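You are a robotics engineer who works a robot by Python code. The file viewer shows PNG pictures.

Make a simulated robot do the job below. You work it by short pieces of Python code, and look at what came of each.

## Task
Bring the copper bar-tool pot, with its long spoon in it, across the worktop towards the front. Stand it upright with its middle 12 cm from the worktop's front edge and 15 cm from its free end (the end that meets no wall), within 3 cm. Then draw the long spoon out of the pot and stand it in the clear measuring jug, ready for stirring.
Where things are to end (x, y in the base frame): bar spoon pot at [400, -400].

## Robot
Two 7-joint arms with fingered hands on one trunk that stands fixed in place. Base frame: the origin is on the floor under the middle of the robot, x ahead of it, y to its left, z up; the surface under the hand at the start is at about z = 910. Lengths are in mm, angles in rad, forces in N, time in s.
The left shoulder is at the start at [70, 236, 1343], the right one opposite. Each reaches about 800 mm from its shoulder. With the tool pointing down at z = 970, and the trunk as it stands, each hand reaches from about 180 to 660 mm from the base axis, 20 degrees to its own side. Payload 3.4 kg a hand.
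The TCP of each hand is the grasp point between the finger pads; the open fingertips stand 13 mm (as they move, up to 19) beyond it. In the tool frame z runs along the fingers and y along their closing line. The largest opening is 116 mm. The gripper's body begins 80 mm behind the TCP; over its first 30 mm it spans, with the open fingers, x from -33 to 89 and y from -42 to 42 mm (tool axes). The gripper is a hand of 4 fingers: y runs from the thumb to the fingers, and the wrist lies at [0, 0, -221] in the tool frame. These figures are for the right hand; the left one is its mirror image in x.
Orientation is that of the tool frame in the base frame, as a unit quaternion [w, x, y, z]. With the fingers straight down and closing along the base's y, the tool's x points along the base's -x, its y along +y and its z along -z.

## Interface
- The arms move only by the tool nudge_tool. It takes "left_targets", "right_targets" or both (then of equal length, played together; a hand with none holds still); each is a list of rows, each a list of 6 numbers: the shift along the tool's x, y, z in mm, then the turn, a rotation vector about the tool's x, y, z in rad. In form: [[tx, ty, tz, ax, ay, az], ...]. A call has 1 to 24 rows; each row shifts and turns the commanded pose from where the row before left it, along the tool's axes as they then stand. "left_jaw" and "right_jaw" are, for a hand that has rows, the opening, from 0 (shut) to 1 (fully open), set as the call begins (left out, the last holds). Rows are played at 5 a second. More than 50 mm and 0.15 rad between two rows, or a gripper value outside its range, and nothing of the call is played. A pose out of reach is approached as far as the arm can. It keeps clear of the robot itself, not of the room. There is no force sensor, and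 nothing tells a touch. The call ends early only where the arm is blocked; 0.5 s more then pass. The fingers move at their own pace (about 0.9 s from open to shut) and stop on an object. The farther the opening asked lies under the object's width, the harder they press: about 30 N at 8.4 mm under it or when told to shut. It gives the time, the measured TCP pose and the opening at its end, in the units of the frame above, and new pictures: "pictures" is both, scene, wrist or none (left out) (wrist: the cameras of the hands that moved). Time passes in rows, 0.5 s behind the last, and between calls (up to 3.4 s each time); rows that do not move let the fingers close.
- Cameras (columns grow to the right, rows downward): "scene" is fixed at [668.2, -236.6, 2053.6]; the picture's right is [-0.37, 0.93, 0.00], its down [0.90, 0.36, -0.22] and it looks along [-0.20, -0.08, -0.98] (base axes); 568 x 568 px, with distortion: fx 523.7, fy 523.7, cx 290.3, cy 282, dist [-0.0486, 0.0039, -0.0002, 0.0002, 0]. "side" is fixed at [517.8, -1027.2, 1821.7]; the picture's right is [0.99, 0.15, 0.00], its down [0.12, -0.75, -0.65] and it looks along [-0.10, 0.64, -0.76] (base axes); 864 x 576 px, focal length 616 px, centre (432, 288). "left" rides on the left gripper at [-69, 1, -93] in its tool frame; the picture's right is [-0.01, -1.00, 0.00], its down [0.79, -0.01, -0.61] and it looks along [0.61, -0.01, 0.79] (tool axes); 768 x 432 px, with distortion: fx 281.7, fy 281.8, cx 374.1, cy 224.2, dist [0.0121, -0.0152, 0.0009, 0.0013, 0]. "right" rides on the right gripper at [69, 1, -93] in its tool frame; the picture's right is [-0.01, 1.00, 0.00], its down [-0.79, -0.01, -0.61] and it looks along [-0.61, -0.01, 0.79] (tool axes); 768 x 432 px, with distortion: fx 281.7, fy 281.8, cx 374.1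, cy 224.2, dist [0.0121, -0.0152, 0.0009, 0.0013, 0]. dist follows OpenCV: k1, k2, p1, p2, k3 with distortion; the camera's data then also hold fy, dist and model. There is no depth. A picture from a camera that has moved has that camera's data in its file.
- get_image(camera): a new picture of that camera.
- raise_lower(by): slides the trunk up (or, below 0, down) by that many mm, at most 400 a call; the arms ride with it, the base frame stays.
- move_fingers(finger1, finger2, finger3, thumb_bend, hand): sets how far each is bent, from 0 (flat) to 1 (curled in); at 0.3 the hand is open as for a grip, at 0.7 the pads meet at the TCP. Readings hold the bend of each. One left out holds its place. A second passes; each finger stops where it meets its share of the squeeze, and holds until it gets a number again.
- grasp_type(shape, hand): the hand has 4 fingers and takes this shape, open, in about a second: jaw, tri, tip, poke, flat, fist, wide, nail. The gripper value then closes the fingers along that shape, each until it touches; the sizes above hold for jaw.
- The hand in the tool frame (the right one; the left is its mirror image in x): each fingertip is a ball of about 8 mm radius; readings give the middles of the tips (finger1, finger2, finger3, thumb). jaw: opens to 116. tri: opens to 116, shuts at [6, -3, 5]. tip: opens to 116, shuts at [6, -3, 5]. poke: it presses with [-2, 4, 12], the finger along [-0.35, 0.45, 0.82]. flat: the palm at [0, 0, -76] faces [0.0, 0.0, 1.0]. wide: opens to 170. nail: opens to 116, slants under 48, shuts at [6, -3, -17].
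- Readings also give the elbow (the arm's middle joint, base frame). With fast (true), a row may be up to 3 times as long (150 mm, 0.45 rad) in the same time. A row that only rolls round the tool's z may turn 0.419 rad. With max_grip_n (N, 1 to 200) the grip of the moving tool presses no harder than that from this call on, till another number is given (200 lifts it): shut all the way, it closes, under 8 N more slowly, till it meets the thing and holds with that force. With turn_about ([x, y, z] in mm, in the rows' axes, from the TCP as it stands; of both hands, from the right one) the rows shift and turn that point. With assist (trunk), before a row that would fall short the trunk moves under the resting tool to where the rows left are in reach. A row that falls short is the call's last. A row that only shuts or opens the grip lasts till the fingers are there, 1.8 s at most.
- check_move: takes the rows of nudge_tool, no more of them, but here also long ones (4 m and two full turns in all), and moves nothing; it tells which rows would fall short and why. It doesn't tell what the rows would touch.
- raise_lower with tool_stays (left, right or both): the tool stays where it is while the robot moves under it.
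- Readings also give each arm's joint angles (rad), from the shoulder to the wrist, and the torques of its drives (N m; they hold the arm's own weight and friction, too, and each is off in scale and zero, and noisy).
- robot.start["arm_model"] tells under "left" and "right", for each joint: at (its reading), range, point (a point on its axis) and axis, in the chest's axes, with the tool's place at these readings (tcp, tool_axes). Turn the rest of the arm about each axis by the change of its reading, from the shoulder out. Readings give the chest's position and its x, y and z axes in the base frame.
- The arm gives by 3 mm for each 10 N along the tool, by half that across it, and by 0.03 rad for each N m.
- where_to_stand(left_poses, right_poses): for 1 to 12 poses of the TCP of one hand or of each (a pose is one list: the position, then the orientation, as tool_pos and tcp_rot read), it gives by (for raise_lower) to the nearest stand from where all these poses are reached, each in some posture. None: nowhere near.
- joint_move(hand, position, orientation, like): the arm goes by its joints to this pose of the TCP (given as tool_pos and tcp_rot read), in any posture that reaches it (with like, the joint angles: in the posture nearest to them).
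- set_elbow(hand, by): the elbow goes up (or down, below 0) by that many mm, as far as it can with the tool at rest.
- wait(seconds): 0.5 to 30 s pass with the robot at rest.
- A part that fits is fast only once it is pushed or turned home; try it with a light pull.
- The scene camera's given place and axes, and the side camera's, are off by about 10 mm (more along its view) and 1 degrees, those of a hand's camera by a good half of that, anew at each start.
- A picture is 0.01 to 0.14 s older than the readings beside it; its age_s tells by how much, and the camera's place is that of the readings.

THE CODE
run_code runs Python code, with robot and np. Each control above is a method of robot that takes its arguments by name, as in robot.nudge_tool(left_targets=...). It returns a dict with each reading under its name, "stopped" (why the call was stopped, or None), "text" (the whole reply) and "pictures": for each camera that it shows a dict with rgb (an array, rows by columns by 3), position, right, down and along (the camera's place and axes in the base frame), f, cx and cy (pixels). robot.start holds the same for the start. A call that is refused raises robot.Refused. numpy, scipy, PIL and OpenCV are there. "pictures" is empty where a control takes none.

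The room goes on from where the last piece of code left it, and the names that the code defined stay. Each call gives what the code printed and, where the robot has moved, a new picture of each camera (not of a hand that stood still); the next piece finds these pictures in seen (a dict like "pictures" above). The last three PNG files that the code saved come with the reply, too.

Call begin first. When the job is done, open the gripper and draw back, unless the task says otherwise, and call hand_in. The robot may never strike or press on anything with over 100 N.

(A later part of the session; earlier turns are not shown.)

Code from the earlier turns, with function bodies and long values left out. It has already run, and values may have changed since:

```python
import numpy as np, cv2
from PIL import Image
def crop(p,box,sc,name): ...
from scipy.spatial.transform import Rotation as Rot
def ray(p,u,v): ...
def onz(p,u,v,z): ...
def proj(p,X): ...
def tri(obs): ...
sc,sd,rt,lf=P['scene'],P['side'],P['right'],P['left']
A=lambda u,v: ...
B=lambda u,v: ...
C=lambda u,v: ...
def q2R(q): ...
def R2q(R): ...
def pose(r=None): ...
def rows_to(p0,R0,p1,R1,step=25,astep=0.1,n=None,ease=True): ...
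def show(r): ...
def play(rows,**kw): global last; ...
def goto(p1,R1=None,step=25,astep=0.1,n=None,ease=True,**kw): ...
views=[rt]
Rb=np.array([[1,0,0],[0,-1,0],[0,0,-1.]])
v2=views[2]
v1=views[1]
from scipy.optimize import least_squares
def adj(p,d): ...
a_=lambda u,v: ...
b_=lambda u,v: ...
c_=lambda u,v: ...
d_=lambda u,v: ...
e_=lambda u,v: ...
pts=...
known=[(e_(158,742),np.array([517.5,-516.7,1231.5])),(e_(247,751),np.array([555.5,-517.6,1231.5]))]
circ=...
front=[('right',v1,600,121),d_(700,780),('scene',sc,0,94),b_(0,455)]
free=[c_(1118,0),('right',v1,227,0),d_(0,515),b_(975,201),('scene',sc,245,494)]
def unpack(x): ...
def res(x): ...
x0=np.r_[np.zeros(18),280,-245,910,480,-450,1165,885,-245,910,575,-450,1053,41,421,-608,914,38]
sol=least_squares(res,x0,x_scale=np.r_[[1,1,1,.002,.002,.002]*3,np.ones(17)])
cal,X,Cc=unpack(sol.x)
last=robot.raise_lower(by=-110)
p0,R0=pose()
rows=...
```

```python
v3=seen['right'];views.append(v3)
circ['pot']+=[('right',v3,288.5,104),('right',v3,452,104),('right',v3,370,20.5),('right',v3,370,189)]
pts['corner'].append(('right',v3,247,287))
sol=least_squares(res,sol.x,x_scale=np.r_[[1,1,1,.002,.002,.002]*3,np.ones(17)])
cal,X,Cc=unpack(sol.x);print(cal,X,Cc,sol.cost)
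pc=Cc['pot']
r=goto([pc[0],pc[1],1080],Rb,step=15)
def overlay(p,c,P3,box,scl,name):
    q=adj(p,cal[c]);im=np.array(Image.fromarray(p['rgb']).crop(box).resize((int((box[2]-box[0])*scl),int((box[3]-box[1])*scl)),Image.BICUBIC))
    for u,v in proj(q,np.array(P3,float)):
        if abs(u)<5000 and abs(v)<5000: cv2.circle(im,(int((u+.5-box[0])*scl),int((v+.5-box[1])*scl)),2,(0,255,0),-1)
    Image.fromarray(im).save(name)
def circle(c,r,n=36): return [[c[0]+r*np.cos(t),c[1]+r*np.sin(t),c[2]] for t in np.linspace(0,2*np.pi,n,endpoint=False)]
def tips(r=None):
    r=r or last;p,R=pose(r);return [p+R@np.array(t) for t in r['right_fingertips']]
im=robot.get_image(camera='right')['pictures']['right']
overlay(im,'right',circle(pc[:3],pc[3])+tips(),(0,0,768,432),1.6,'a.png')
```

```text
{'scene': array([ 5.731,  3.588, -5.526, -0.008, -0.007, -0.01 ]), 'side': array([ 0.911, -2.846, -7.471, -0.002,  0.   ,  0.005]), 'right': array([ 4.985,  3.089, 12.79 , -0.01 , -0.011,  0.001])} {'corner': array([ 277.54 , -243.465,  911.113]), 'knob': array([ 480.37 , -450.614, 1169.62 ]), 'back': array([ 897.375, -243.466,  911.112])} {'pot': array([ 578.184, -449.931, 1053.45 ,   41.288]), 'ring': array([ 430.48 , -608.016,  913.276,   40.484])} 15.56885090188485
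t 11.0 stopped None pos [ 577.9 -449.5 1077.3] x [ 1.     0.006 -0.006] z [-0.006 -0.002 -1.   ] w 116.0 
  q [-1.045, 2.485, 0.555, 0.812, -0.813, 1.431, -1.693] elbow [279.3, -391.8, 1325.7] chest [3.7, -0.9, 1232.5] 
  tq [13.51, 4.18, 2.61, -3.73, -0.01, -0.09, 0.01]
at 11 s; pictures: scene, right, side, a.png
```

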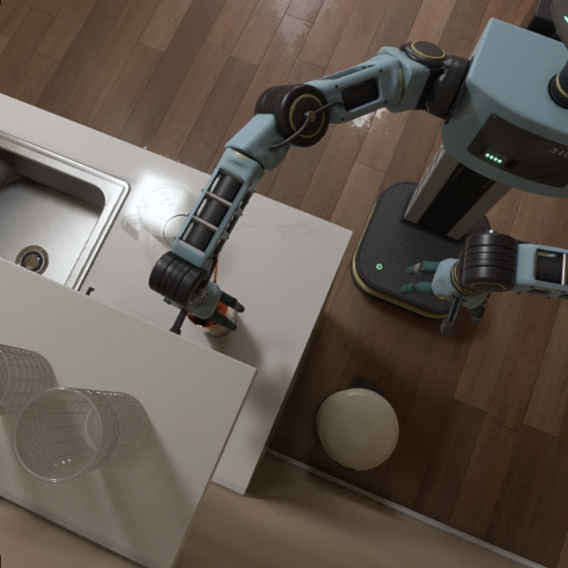

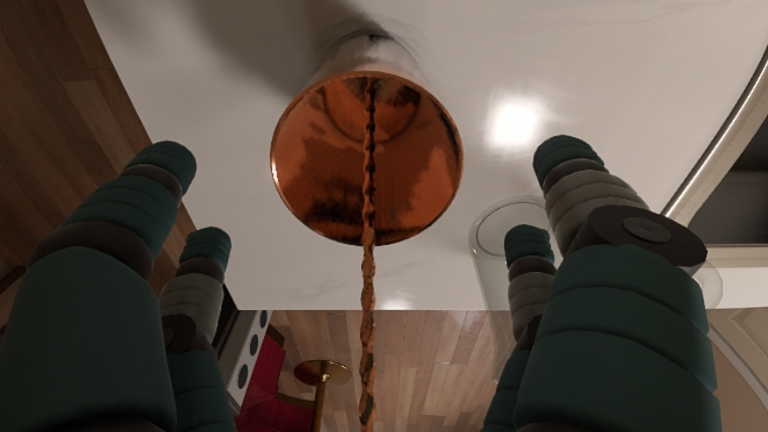

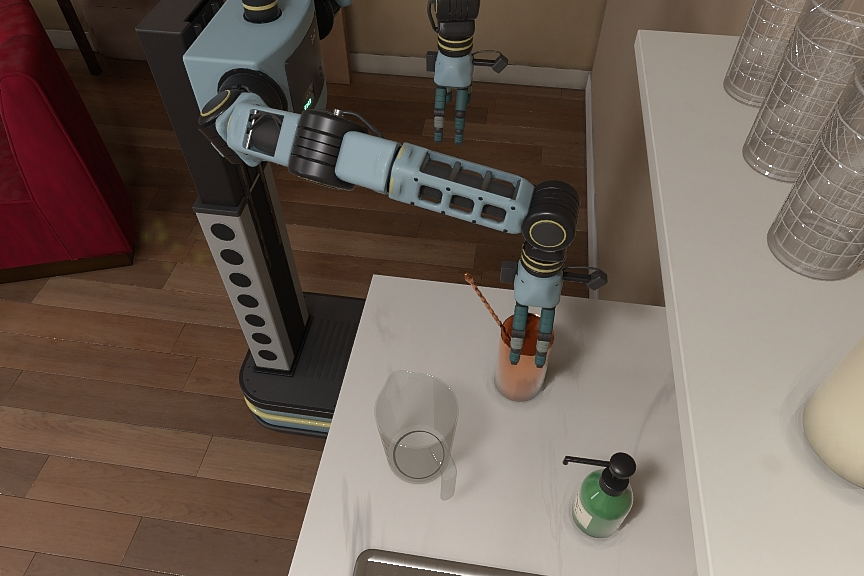

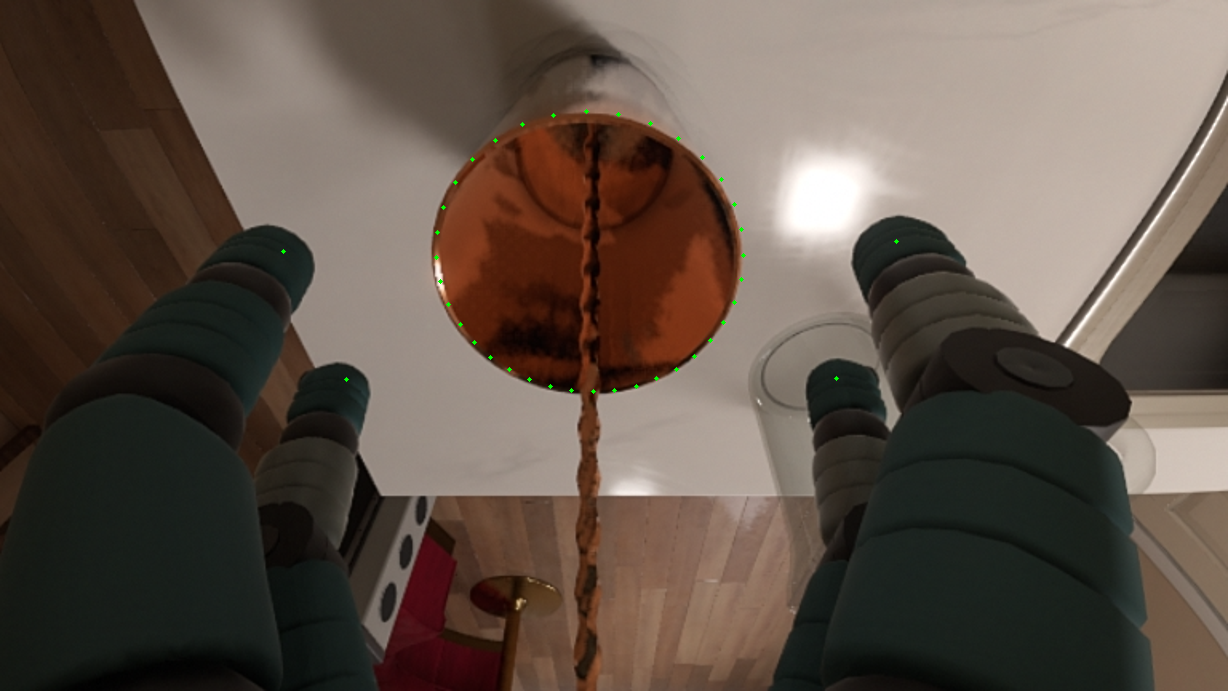

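```python
r=goto([577.8,-449.7,1034],Rb,step=10)
r=play([[0]*6]*6,right_jaw=0.45,max_grip_n=25)
print(r['right_fingertips'],r['right_bend'])
im=robot.get_image(camera='side')['pictures']['side'];crop(im,(440,200,640,420),4,'b.png')
```

```text
t 12.8 stopped None pos [ 579.7 -449.3 1034.9] x [ 1.    -0.004  0.002] z [ 0.002  0.002 -1.   ] w 116.0 
  q [-1.098, 2.461, 0.543, 0.869, -0.813, 1.325, -1.67] elbow [278.2, -393.6, 1309.2] chest [3.7, -1.0, 1232.5] 
  tq [13.7, 3.07, 2.77, -3.29, -0.03, -0.11, 0.04]
t 15.2 stopped None pos [ 580.  -449.3 1034.6] x [ 1.    -0.004  0.   ] z [ 0. -0. -1.] w 67.0 
  q [-1.103, 2.464, 0.545, 0.86, -0.812, 1.326, -1.672] elbow [281.1, -395.7, 1310.3] chest [3.5, -0.6, 1232.5] 
  tq [14.29, 3.38, 2.71, -3.94, -0.24, -0.24, 0.03]
[[18.5, 43.2, 5.2], [-18.8, 41.5, 4.8], [-18.9, -40.8, 4.7], [18.9, -41.5, 3.7]] [0.46, 0.46, 0.47, 0.48]
at 15 s; pictures: scene, right, side, b.png
```

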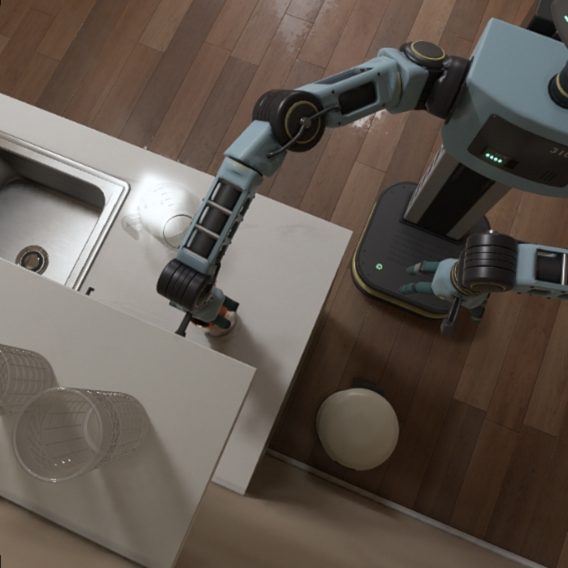

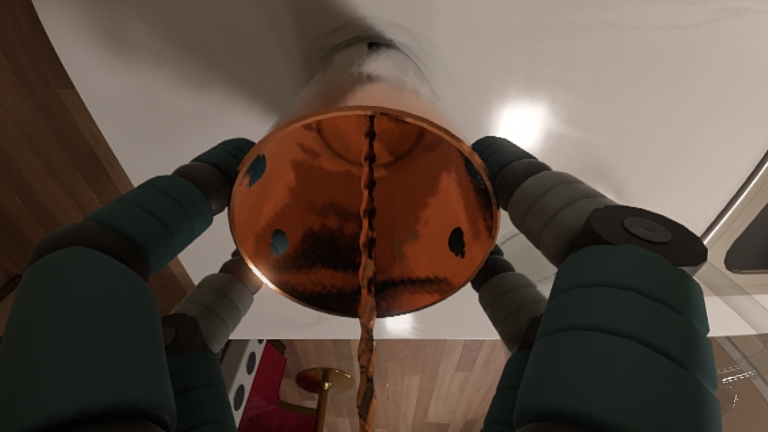

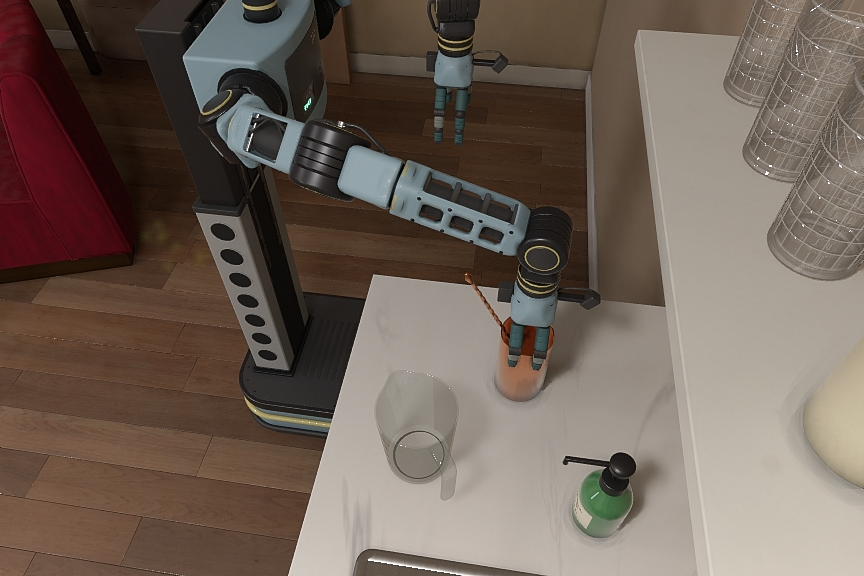

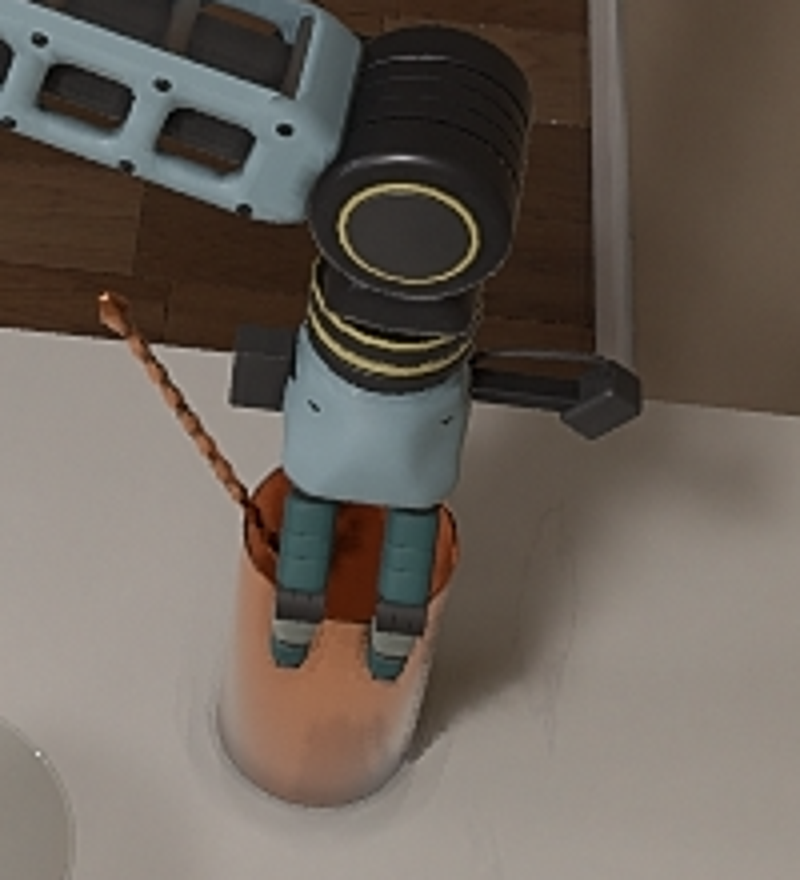

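```python
pg,Rg=pose()
r=goto(pg+[0,0,30],Rb,step=8)
ax=np.array([-0.462,0,0.887])
def spoonR(phi,ax=ax):
    e2=np.array([0,1.,0]);e2=e2-ax*(e2@ax);e2/=np.linalg.norm(e2);e1=np.cross(e2,ax)
    z=np.cos(phi)*e1+np.sin(phi)*e2
    return np.c_[ax,np.cross(z,ax),z]
def vertR(yaw):
    z=np.array([np.cos(yaw),np.sin(yaw),0]);x=np.array([0,0,1.]);return np.c_[x,np.cross(z,x),z]
for ph in (30,45,60,75):
    R=spoonR(np.radians(ph))
    ps=[[322,-398,1130]+R2q(R),list(np.array([322,-398,1130])-70*R[:,2])+R2q(R),[400,-398,1330]+R2q(vertR(np.radians(ph))),[430,-608,1330]+R2q(vertR(0)),[430,-608,1160]+R2q(vertR(0))]
    print(ph,R[:,2],robot.where_to_stand(right_poses=[[float(a) for a in p] for p in ps])['text'])
```

```text
t 18.0 stopped None pos [ 578.3 -449.4 1064.9] x [ 1.    -0.004  0.002] z [ 0.002  0.002 -1.   ] w 66.5 
  q [-1.042, 2.47, 0.541, 0.857, -0.812, 1.386, -1.672] elbow [276.4, -395.0, 1325.7] chest [4.7, -2.2, 1233.8] 
  tq [15.84, 4.77, 3.87, -4.67, 0.01, 0.03, 0.02]
30 [0.768 0.5   0.4  ] by: 0.0
45 [0.627 0.707 0.327] by: 0.0
60 [0.444 0.866 0.231] by: 0.0
75 [0.23  0.966 0.12 ] by: 0.0
at 18 s; pictures: scene, right, side
```

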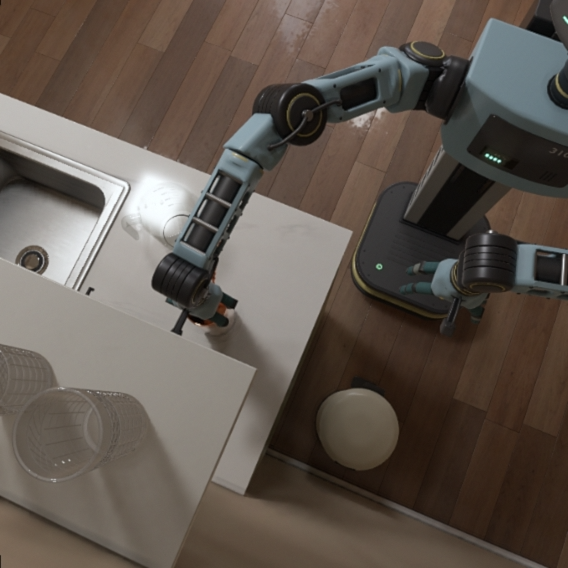

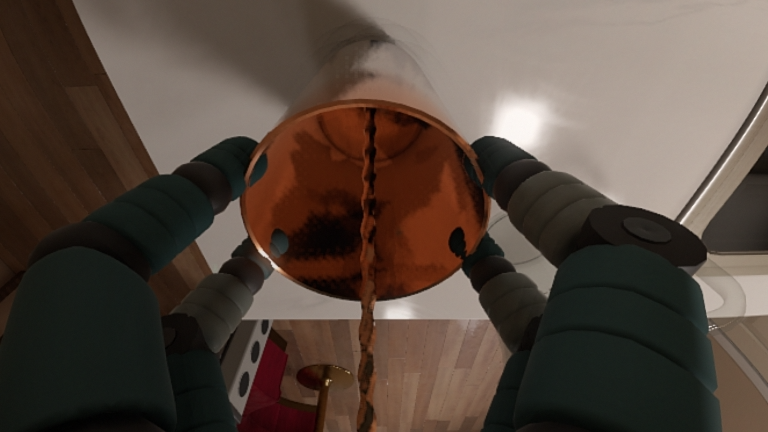

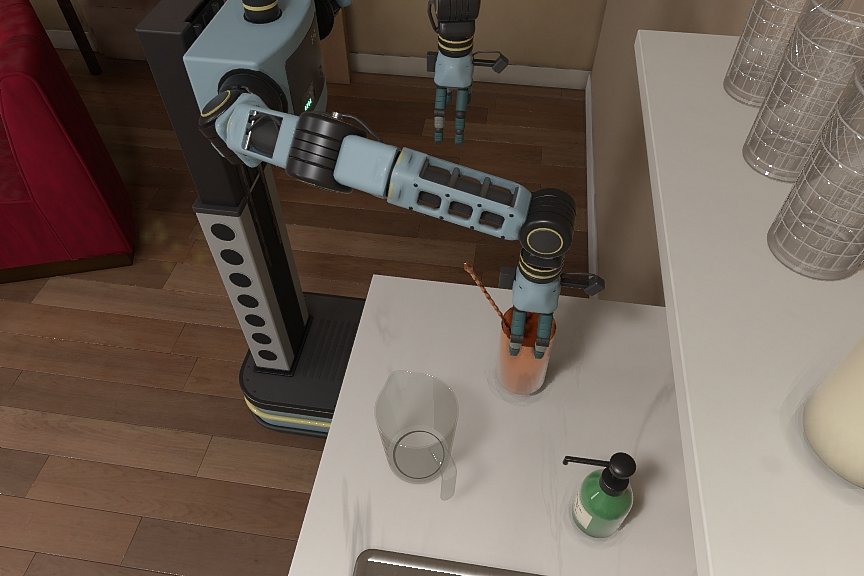

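```python
def fitcirc(p,uv,rad,c0,c='right'):
    q=adj(p,cal[c])
    f=lambda x:[np.linalg.norm(onz(q,u,v,x[2])[:2]-x[:2])-rad for u,v in uv]
    s=least_squares(f,c0);return s.x,np.abs(s.fun).max()
print(last['right_fingertips'],last['right_bend'])
print(fitcirc(seen['right'],[(240,205),(490,203),(366,99),(366,301)],41.3,[578,-450,1080]))
g=robot.get_image(camera='right');im=g['pictures']['right'];print(g['text'])
crop(im,(184,20,584,340),3,'a.png');crop(seen['right'],(184,20,584,340),3,'b.png')
```

```text
[[19.5, 42.3, 5.2], [-18.5, 42.6, 5.9], [-18.9, -40.8, 4.7], [20.0, -39.7, 3.7]] [0.46, 0.46, 0.47, 0.48]
(array([ 578.262, -450.14 , 1075.067]), np.float64(0.18722879844778362))
taken
at 18 s; pictures: a.png, b.png
```

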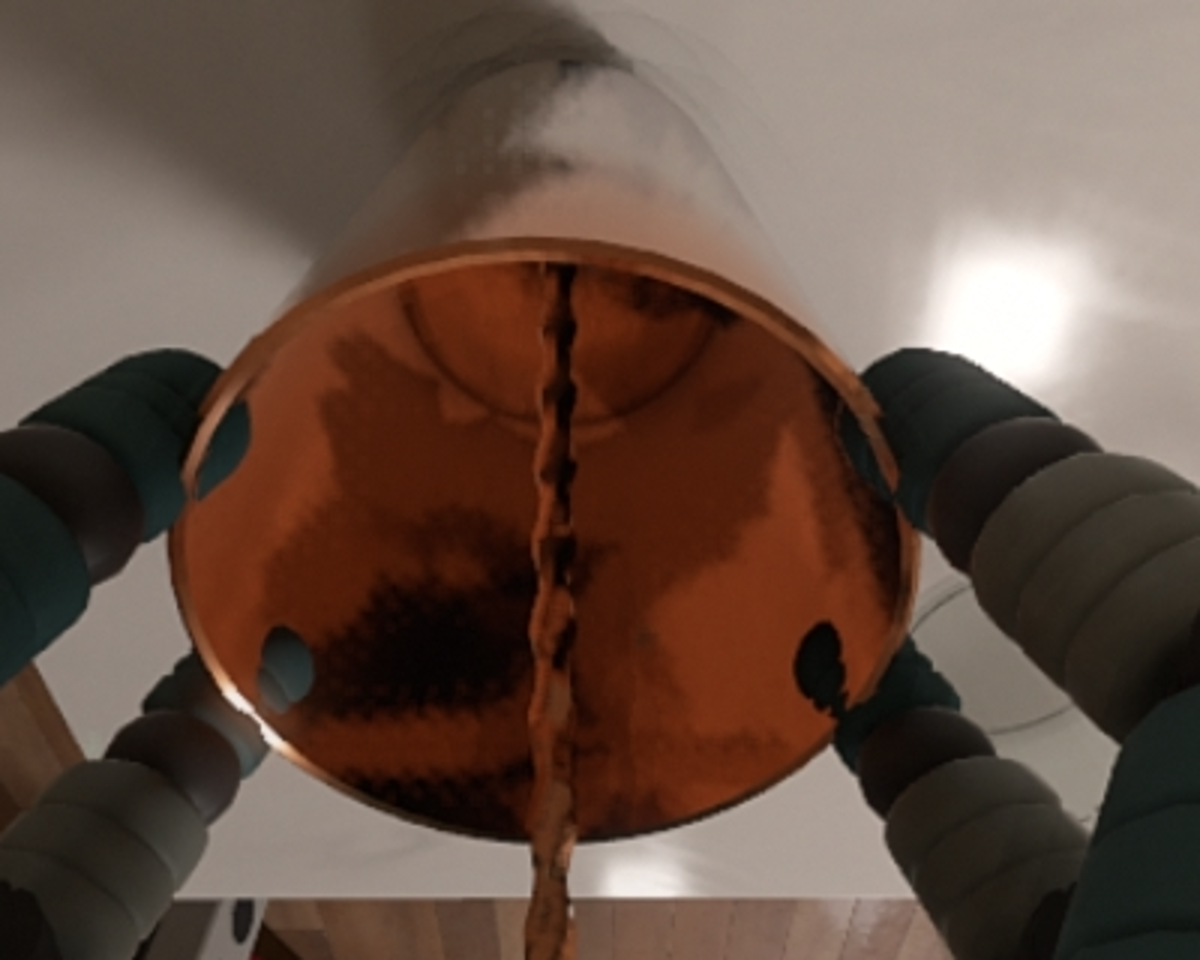

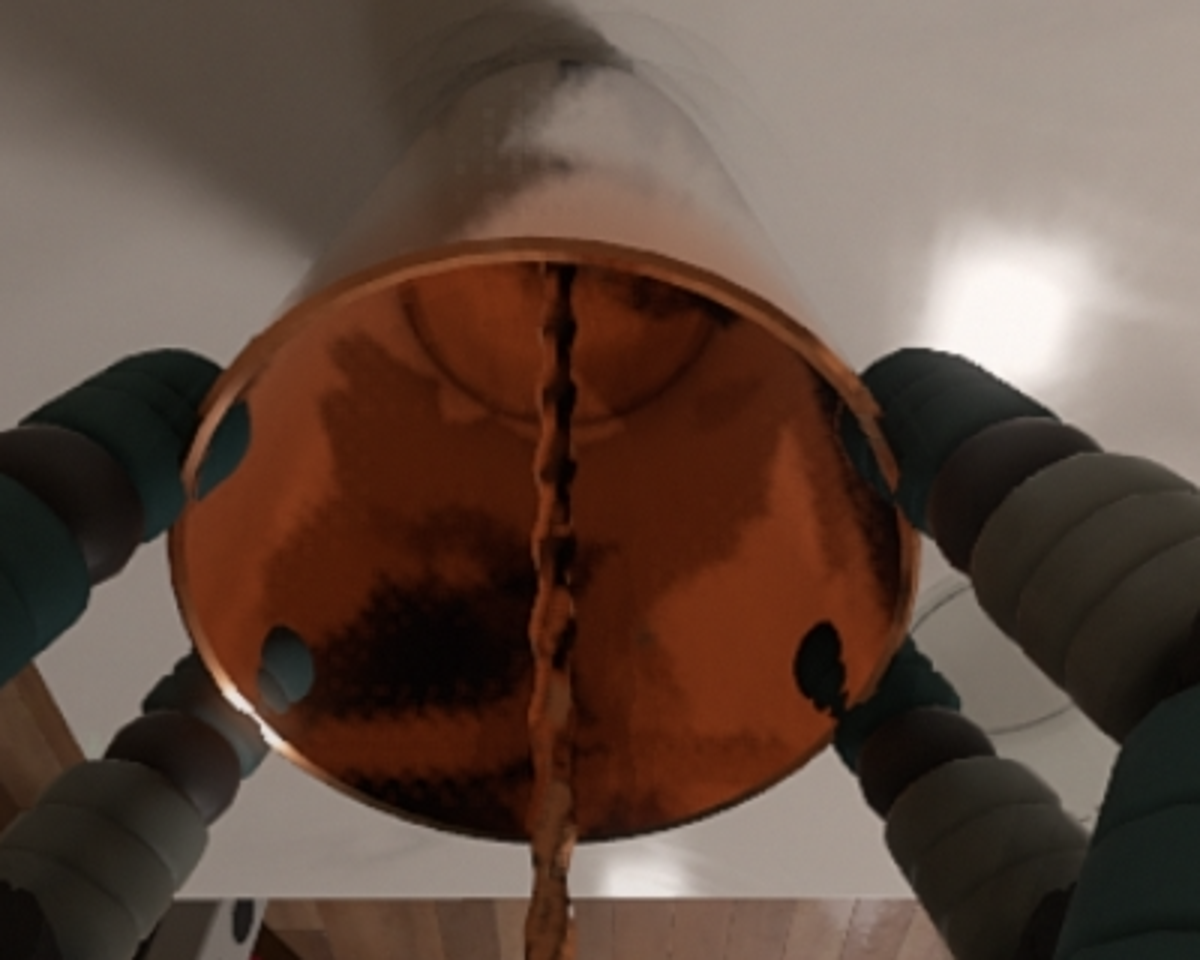

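```python
r=goto([578.3,-449.6,1047],Rb,step=8,pictures='wrist')
i1=r['pictures']['right']
last=robot.wait(seconds=2);show(last)
i2=robot.get_image(camera='right')['pictures']['right']
Image.fromarray(np.hstack([i1['rgb'][20:340,184:584],i2['rgb'][20:340,184:584]])).resize((1600,640),Image.BICUBIC).save('a.png')
```

```text
t 19.8 stopped None pos [ 578.9 -448.9 1047.7] x [1.    0.004 0.   ] z [-0.     0.004 -1.   ] w 66.2 
  q [-1.073, 2.466, 0.539, 0.869, -0.81, 1.347, -1.677] elbow [278.5, -394.4, 1315.7] chest [4.8, -2.2, 1233.8] 
  tq [16.65, 3.75, 3.48, -4.47, -0.04, -0.07, 0.06]
t 21.8 stopped None pos [ 578.6 -449.  1047.8] x [1.    0.004 0.   ] z [-0.     0.004 -1.   ] w 66.6 
  q [-1.072, 2.464, 0.539, 0.869, -0.81, 1.347, -1.677] elbow [278.5, -394.4, 1315.7] chest [4.7, -2.3, 1233.8] 
  tq [16.31, 4.15, 3.6, -4.45, 0.01, 0.02, 0.03]
at 22 s; pictures: scene, right, side, a.png
```

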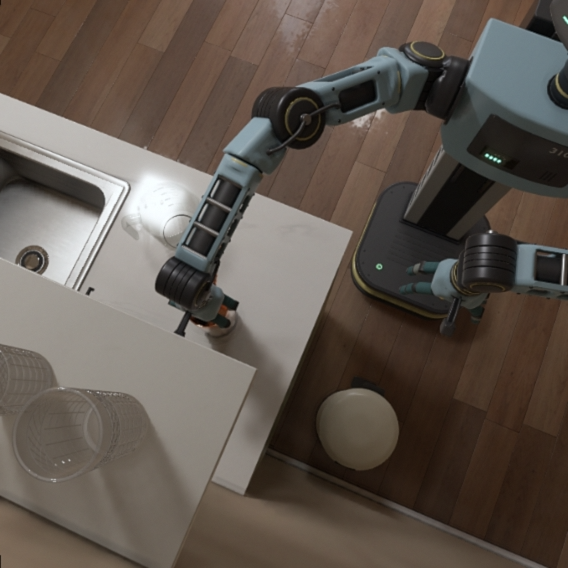

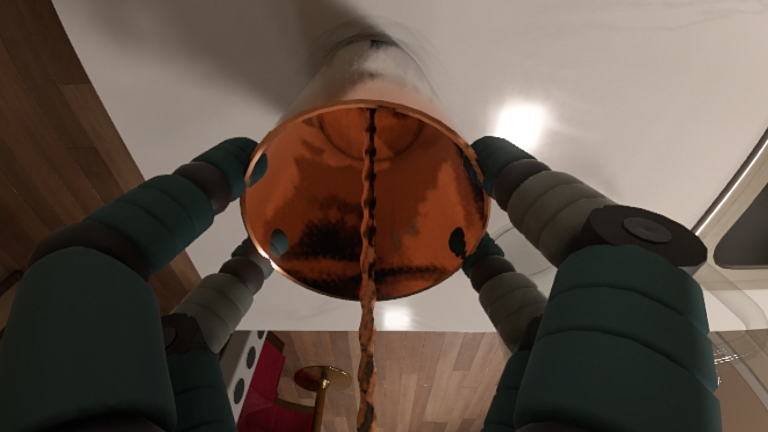

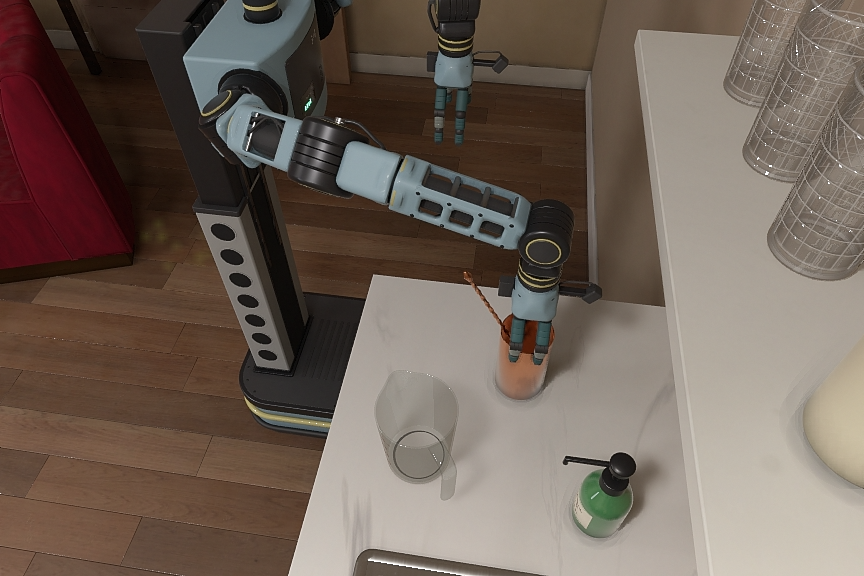

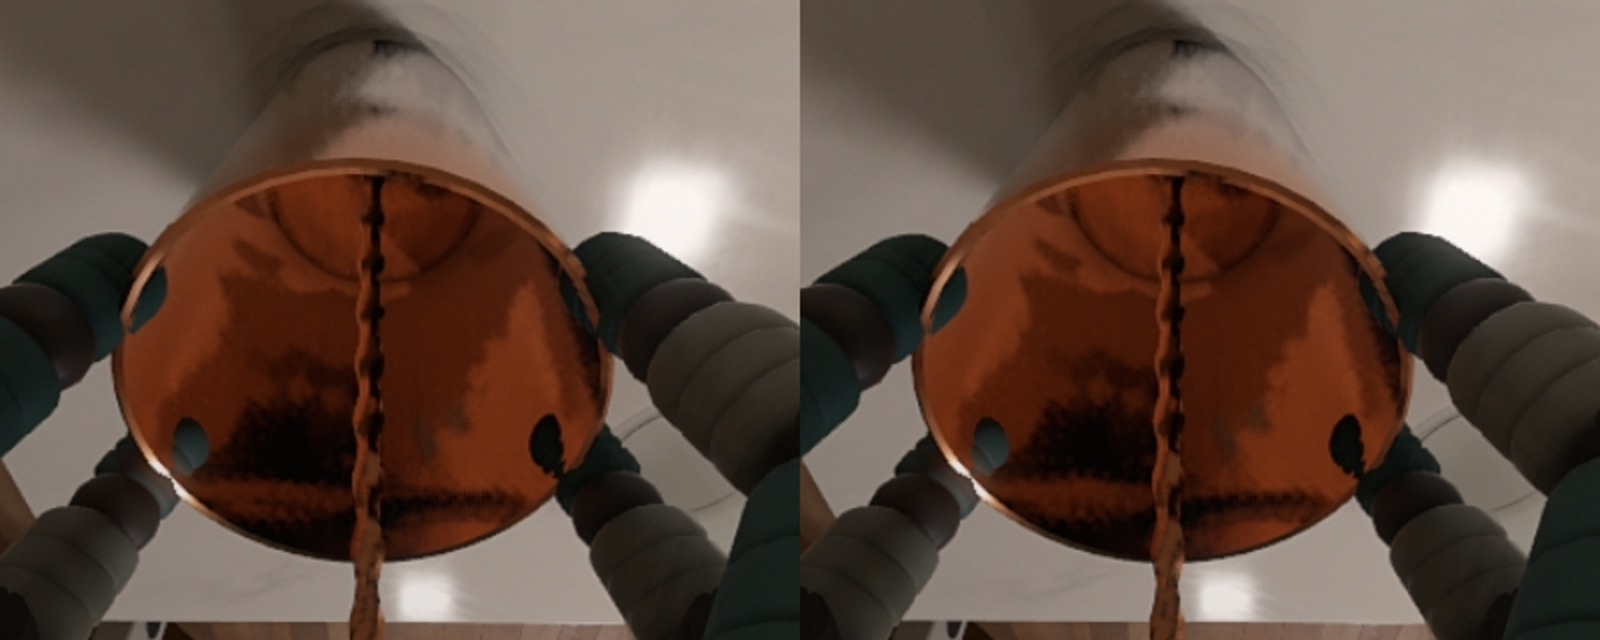

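```python
r=goto([578.5,-449.3,1042.5],Rb,step=2)
r=play([[0]*6]*3,right_jaw=0.85)
r=goto([578.5,-449.8,1026],Rb,step=8)
r=play([[0]*6]*6,right_jaw=0.0,max_grip_n=40,pictures='wrist')
i1=r['pictures']['right'];print(r['right_fingertips'])
pg,Rg=pose()
r=goto(pg+[0,0,20],Rb,step=4,pictures='wrist')
i2=r['pictures']['right']
Image.fromarray(np.hstack([i1['rgb'][20:380,184:584],i2['rgb'][20:380,184:584]])).resize((1600,720),Image.BICUBIC).save('a.png')
```

```text
t 23.3 stopped None pos [ 578.4 -448.9 1042.5] x [1.    0.004 0.002] z [ 0.002 -0.006 -1.   ] w 66.3 
  q [-1.079, 2.466, 0.536, 0.871, -0.813, 1.337, -1.676] elbow [279.6, -396.2, 1317.2] chest [4.4, -1.9, 1233.8] 
  tq [14.03, 4.23, 3.09, -3.86, 0.09, 0.16, 0.04]
t 24.9 stopped None pos [ 579.4 -449.6 1042.8] x [1.    0.004 0.002] z [ 0.002 -0.006 -1.   ] w 100.4 
  q [-1.079, 2.466, 0.536, 0.874, -0.813, 1.333, -1.674] elbow [279.6, -396.2, 1317.2] chest [4.7, -2.0, 1232.7] 
  tq [14.07, 3.69, 2.84, -3.64, 0.0, 0.0, 0.02]
t 26.4 stopped None pos [ 578.5 -449.6 1025.1] x [ 1.    -0.002  0.   ] z [ 0. -0. -1.] w 100.4 
  q [-1.112, 2.463, 0.534, 0.876, -0.806, 1.302, -1.669] elbow [279.7, -396.9, 1310.2] chest [4.8, -2.0, 1232.7] 
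  tq [13.68, 3.9, 2.9, -3.63, 0.02, 0.01, 0.04]
t 28.8 stopped None pos [ 578.7 -449.6 1024.9] x [ 1.    -0.004 -0.002] z [-0.002 -0.004 -1.   ] w 65.5 
  q [-1.112, 2.464, 0.532, 0.876, -0.808, 1.302, -1.667] elbow [281.2, -395.3, 1313.2] chest [4.9, -2.0, 1232.7] 
  tq [14.36, 3.48, 3.03, -3.97, -0.02, -0.01, -0.02]
[[19.2, 42.5, 5.6], [-18.7, 41.9, 5.2], [-19.1, -40.0, 5.2], [19.4, -41.0, 4.0]]
t 30.8 stopped None pos [ 578.8 -450.6 1047.2] x [ 1.     0.006 -0.002] z [-0.002  0.002 -1.   ] w 65.5 
  q [-1.072, 2.466, 0.532, 0.867, -0.806, 1.347, -1.681] elbow [279.8, -396.8, 1316.6] chest [5.4, -2.2, 1233.1] 
  tq [15.98, 4.82, 3.98, -4.79, 0.05, 0.08, 0.0]
at 31 s; pictures: scene, side, a.png
```

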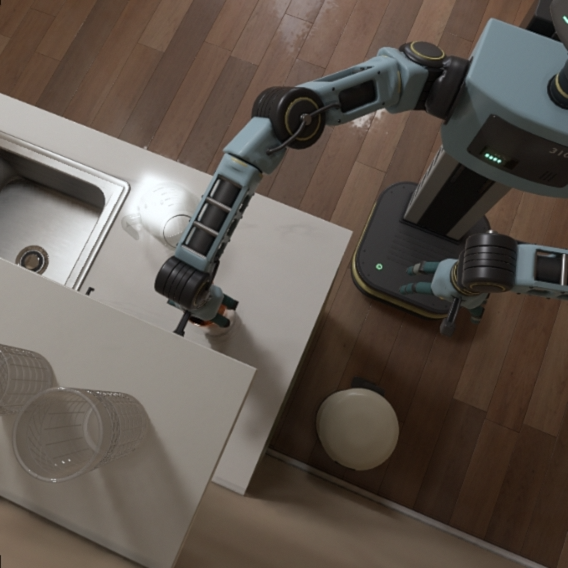

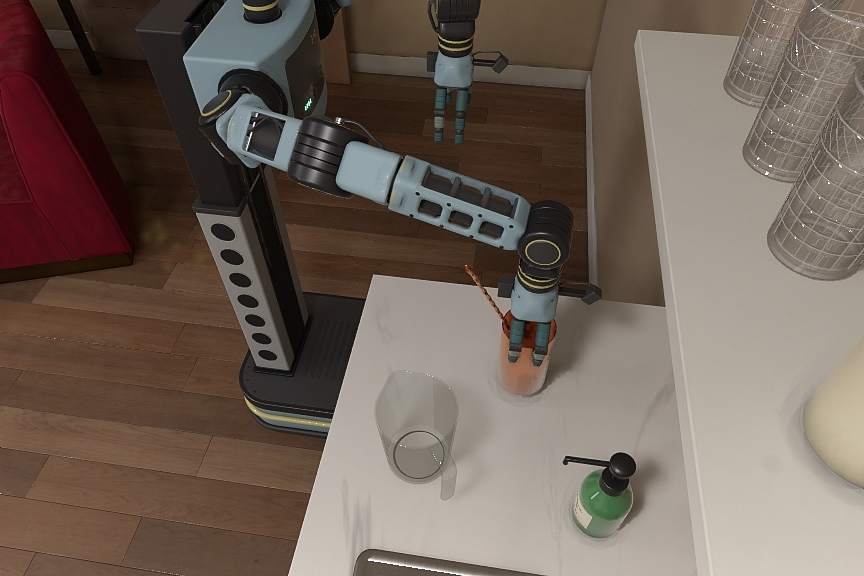

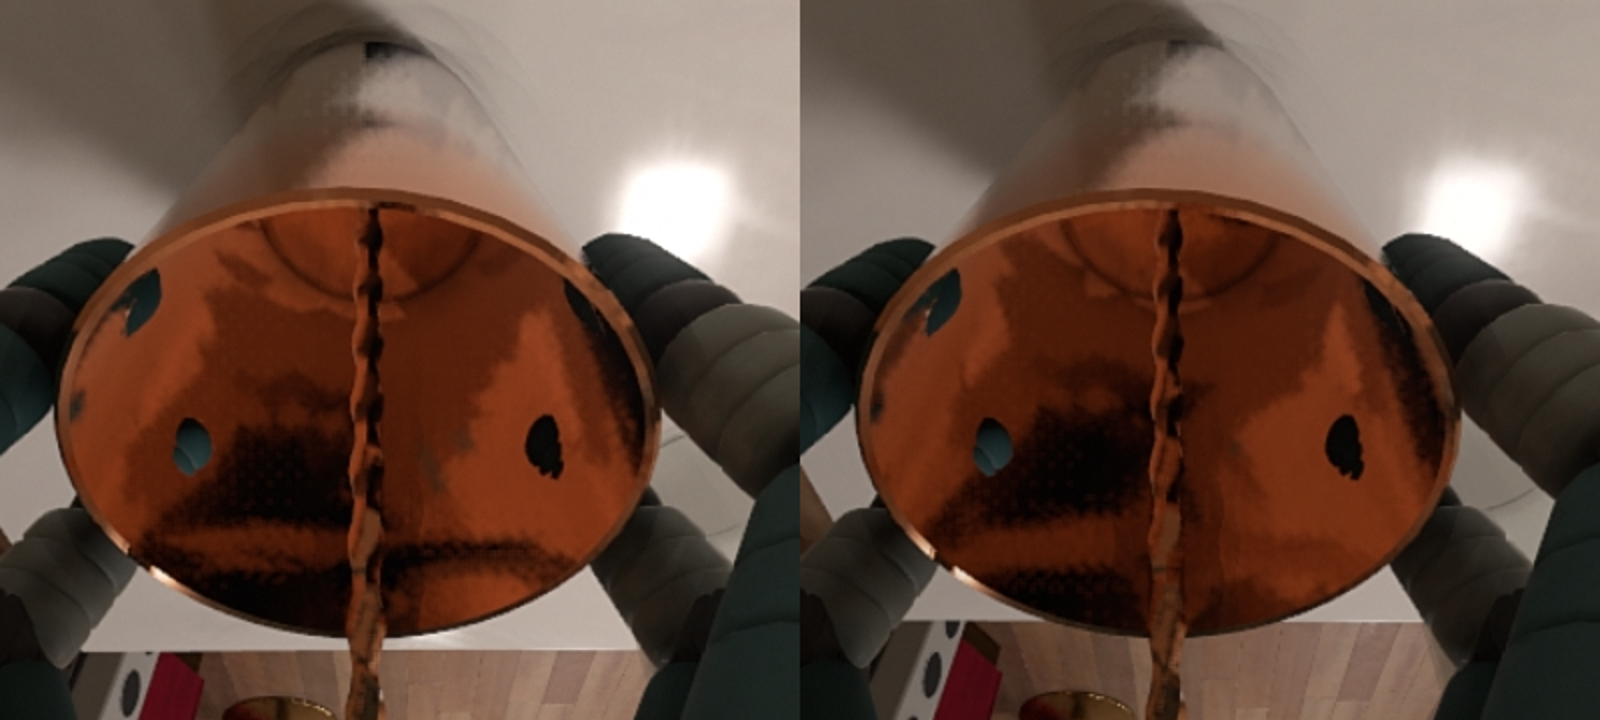

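```python
r=goto([490,-424,1047],Rb,step=12)
if r['right_elbow'][2]>1270: r=goto([399,-398,1047],Rb,step=12)
```

```text
t 34.8 stopped None pos [ 490.5 -423.6 1044.3] x [ 1.    -0.002 -0.002] z [-0.002  0.002 -1.   ] w 65.2 
  q [-0.651, 2.201, 0.367, 1.525, -1.037, 1.248, -1.382] elbow [197.3, -452.6, 1348.2] chest [4.0, -3.3, 1232.6] 
  tq [12.67, 7.19, 6.08, -3.19, -0.03, -0.03, 0.04]
t 37.9 stopped None pos [ 399.8 -396.6 1046.8] x [ 1.    -0.002 -0.002] z [-0.002  0.002 -1.   ] w 65.2 
  q [-0.138, 1.977, 0.042, 1.986, -1.237, 1.319, -1.159] elbow [115.4, -488.4, 1336.6] chest [3.5, -3.5, 1233.2] 
  tq [8.45, 9.12, 6.81, -2.25, 0.05, 0.02, -0.01]
at 38 s; pictures: scene, right, side
```

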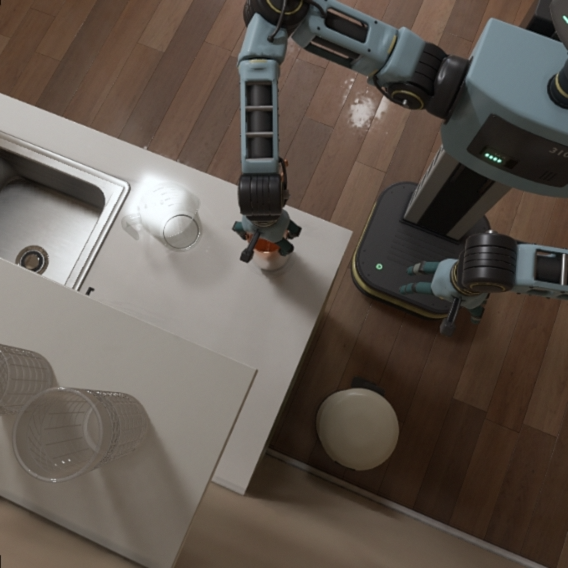

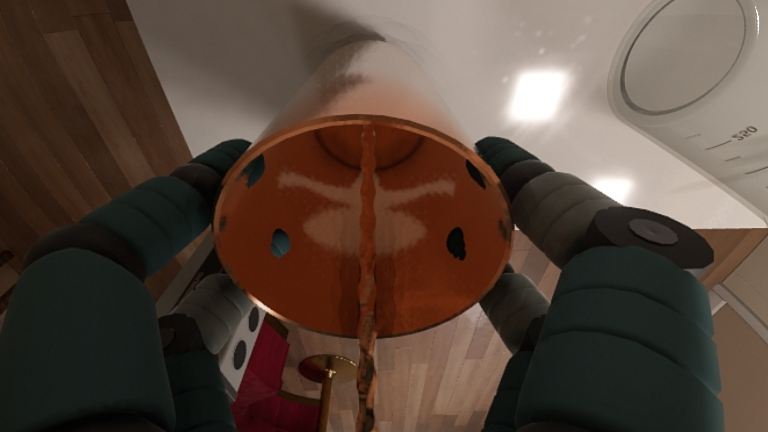

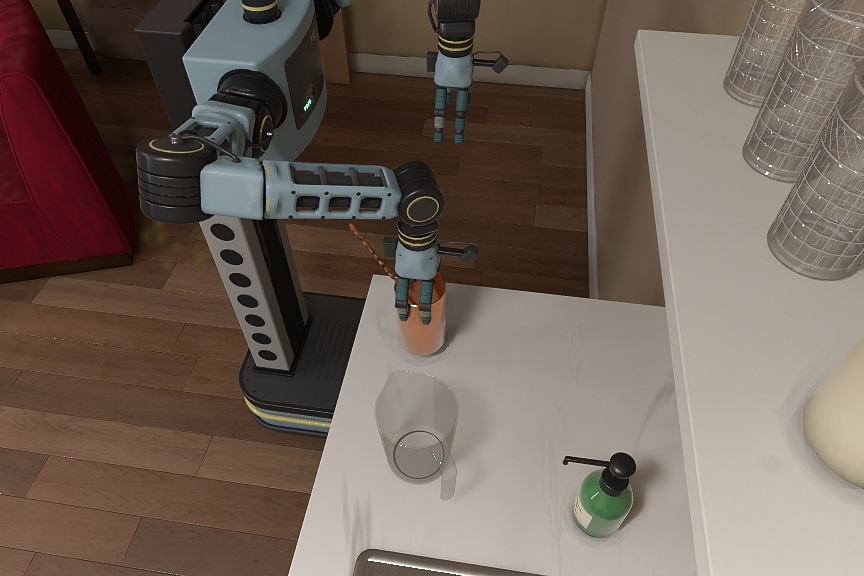

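```python
r=goto([399,-397,1030],Rb,step=5)
r=goto([399,-397,1024.3],Rb,step=2)
i1=robot.get_image(camera='right')['pictures']['right']
r=play([[0]*6]*2,right_jaw=0.66)
r=play([[0]*6]*3,right_jaw=0.9,pictures='wrist')
i2=r['pictures']['right']
Image.fromarray(np.hstack([i1['rgb'][20:380,184:584],i2['rgb'][20:380,184:584]])).resize((1600,720),Image.BICUBIC).save('a.png')
```

```text
t 39.8 stopped None pos [ 396.9 -397.4 1031.9] x [ 1.    -0.004  0.006] z [ 0.006  0.002 -1.   ] w 65.2 
  q [-0.147, 1.958, 0.012, 1.998, -1.274, 1.283, -1.15] elbow [113.9, -490.8, 1329.2] chest [3.5, -3.4, 1233.2] 
  tq [8.09, 9.54, 6.82, -2.14, 0.06, 0.07, -0.02]
t 41.7 stopped None pos [ 400.1 -396.  1025.1] x [ 1.     0.006 -0.   ] z [ 0.    -0.002 -1.   ] w 65.1 
  q [-0.199, 1.963, 0.042, 1.986, -1.276, 1.267, -1.157] elbow [118.6, -489.8, 1330.5] chest [2.9, -2.3, 1232.4] 
  tq [7.61, 8.82, 5.84, -2.14, -0.2, -0.08, 0.01]
t 43.2 stopped None pos [ 399.9 -396.7 1023.6] x [1.    0.008 0.002] z [ 0.002  0.    -1.   ] w 76.6 
  q [-0.199, 1.962, 0.04, 1.99, -1.279, 1.264, -1.155] elbow [120.3, -488.4, 1333.3] chest [2.8, -2.4, 1232.4] 
  tq [7.15, 7.96, 5.2, -1.71, 0.01, 0.04, -0.02]
t 44.3 stopped None pos [ 400.  -396.8 1023.7] x [1.    0.008 0.002] z [ 0.002  0.    -1.   ] w 104.7 
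  q [-0.199, 1.962, 0.04, 1.988, -1.279, 1.264, -1.157] elbow [119.8, -487.7, 1328.0] chest [2.8, -2.3, 1232.4] 
  tq [7.28, 8.6, 5.11, -1.63, -0.03, 0.01, 0.03]
at 44 s; pictures: scene, right, side, a.png
```

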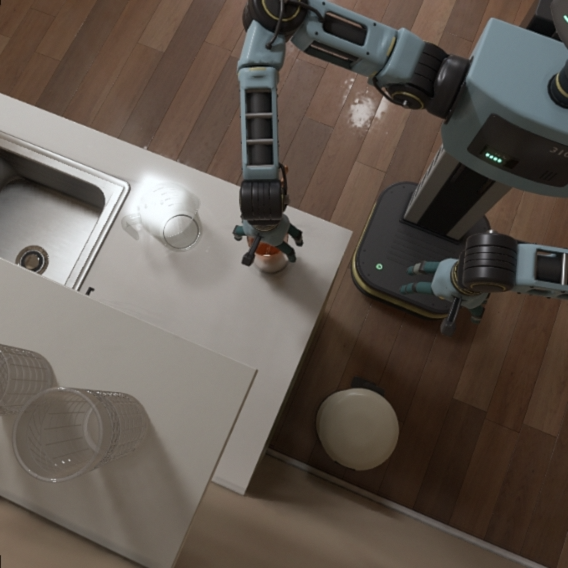

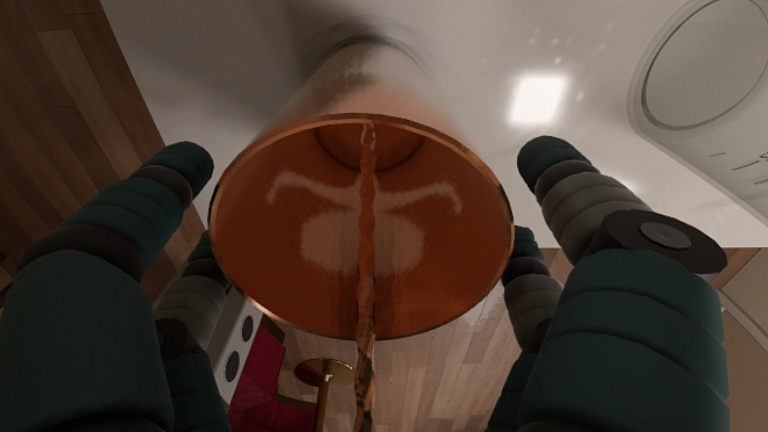

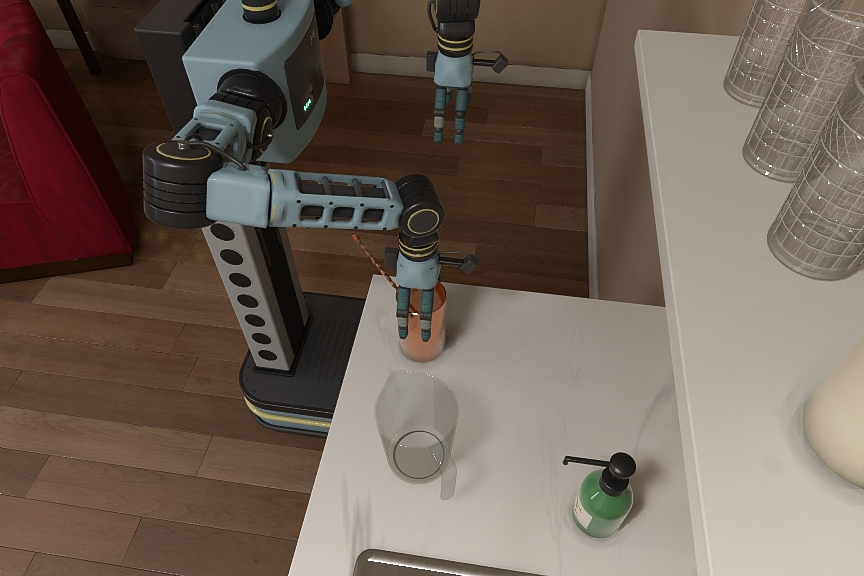

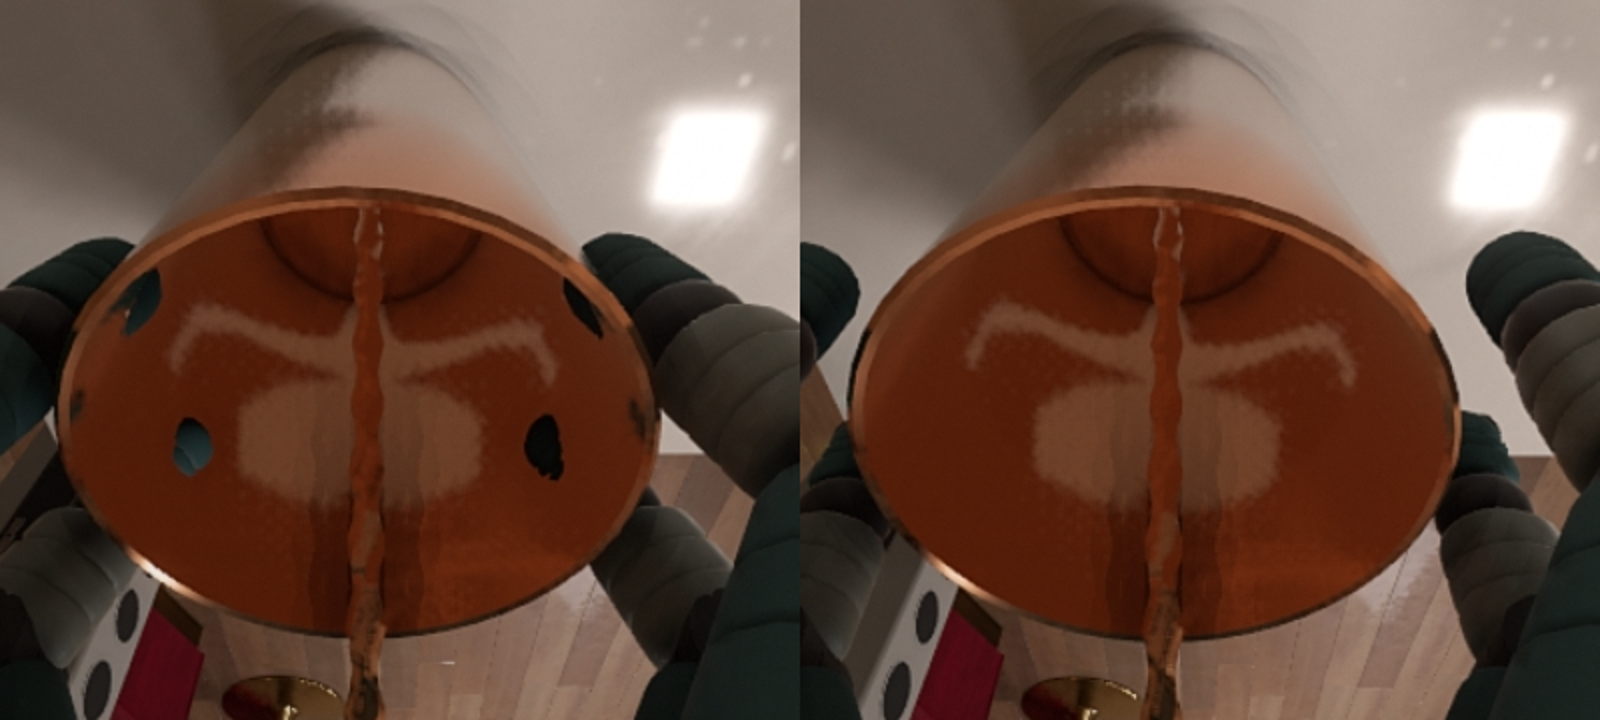

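```python
r=goto([400,-397,1110],Rb,step=15,pictures='wrist'); v4=r['pictures']['right']
last=robot.raise_lower(by=110);show(last)
r=goto([430,-430,1260],Rb,step=20,pictures='wrist'); v5=r['pictures']['right']
crop(v4,(0,0,768,432),1.6,'a.png');crop(v5,(0,0,768,432),1.6,'b.png')
```

```text
t 46.7 stopped None pos [ 400.4 -396.8 1109.9] x [ 1.    -0.002 -0.006] z [-0.006  0.    -1.   ] w 104.7 
  q [-0.066, 2.03, 0.122, 1.923, -1.124, 1.463, -1.197] elbow [108.8, -480.2, 1352.6] chest [2.9, -2.3, 1232.4] 
  tq [7.37, 8.67, 5.14, -2.11, 0.0, -0.01, 0.05]
t 48.6 stopped None pos [ 401.  -396.1 1219.7] x [ 1.     0.    -0.008] z [-0.008 -0.    -1.   ] w 104.7 
  q [-0.063, 2.035, 0.113, 1.927, -1.121, 1.456, -1.199] elbow [105.2, -478.6, 1467.3] chest [3.8, -1.1, 1343.3] 
  tq [7.31, 8.89, 5.1, -2.2, 0.07, -0.01, 0.0]
t 50.0 stopped None pos [ 429.8 -429.6 1258.7] x [ 1.    -0.004  0.002] z [ 0.002 -0.002 -1.   ] w 104.7 
  q [-0.176, 2.11, 0.225, 1.689, -1.047, 1.524, -1.353] elbow [123.4, -468.2, 1481.2] chest [4.3, -1.1, 1343.2] 
  tq [8.11, 9.01, 5.25, -2.67, -0.11, -0.02, 0.01]
at 50 s; pictures: scene, right, left, side, a.png, b.png
```

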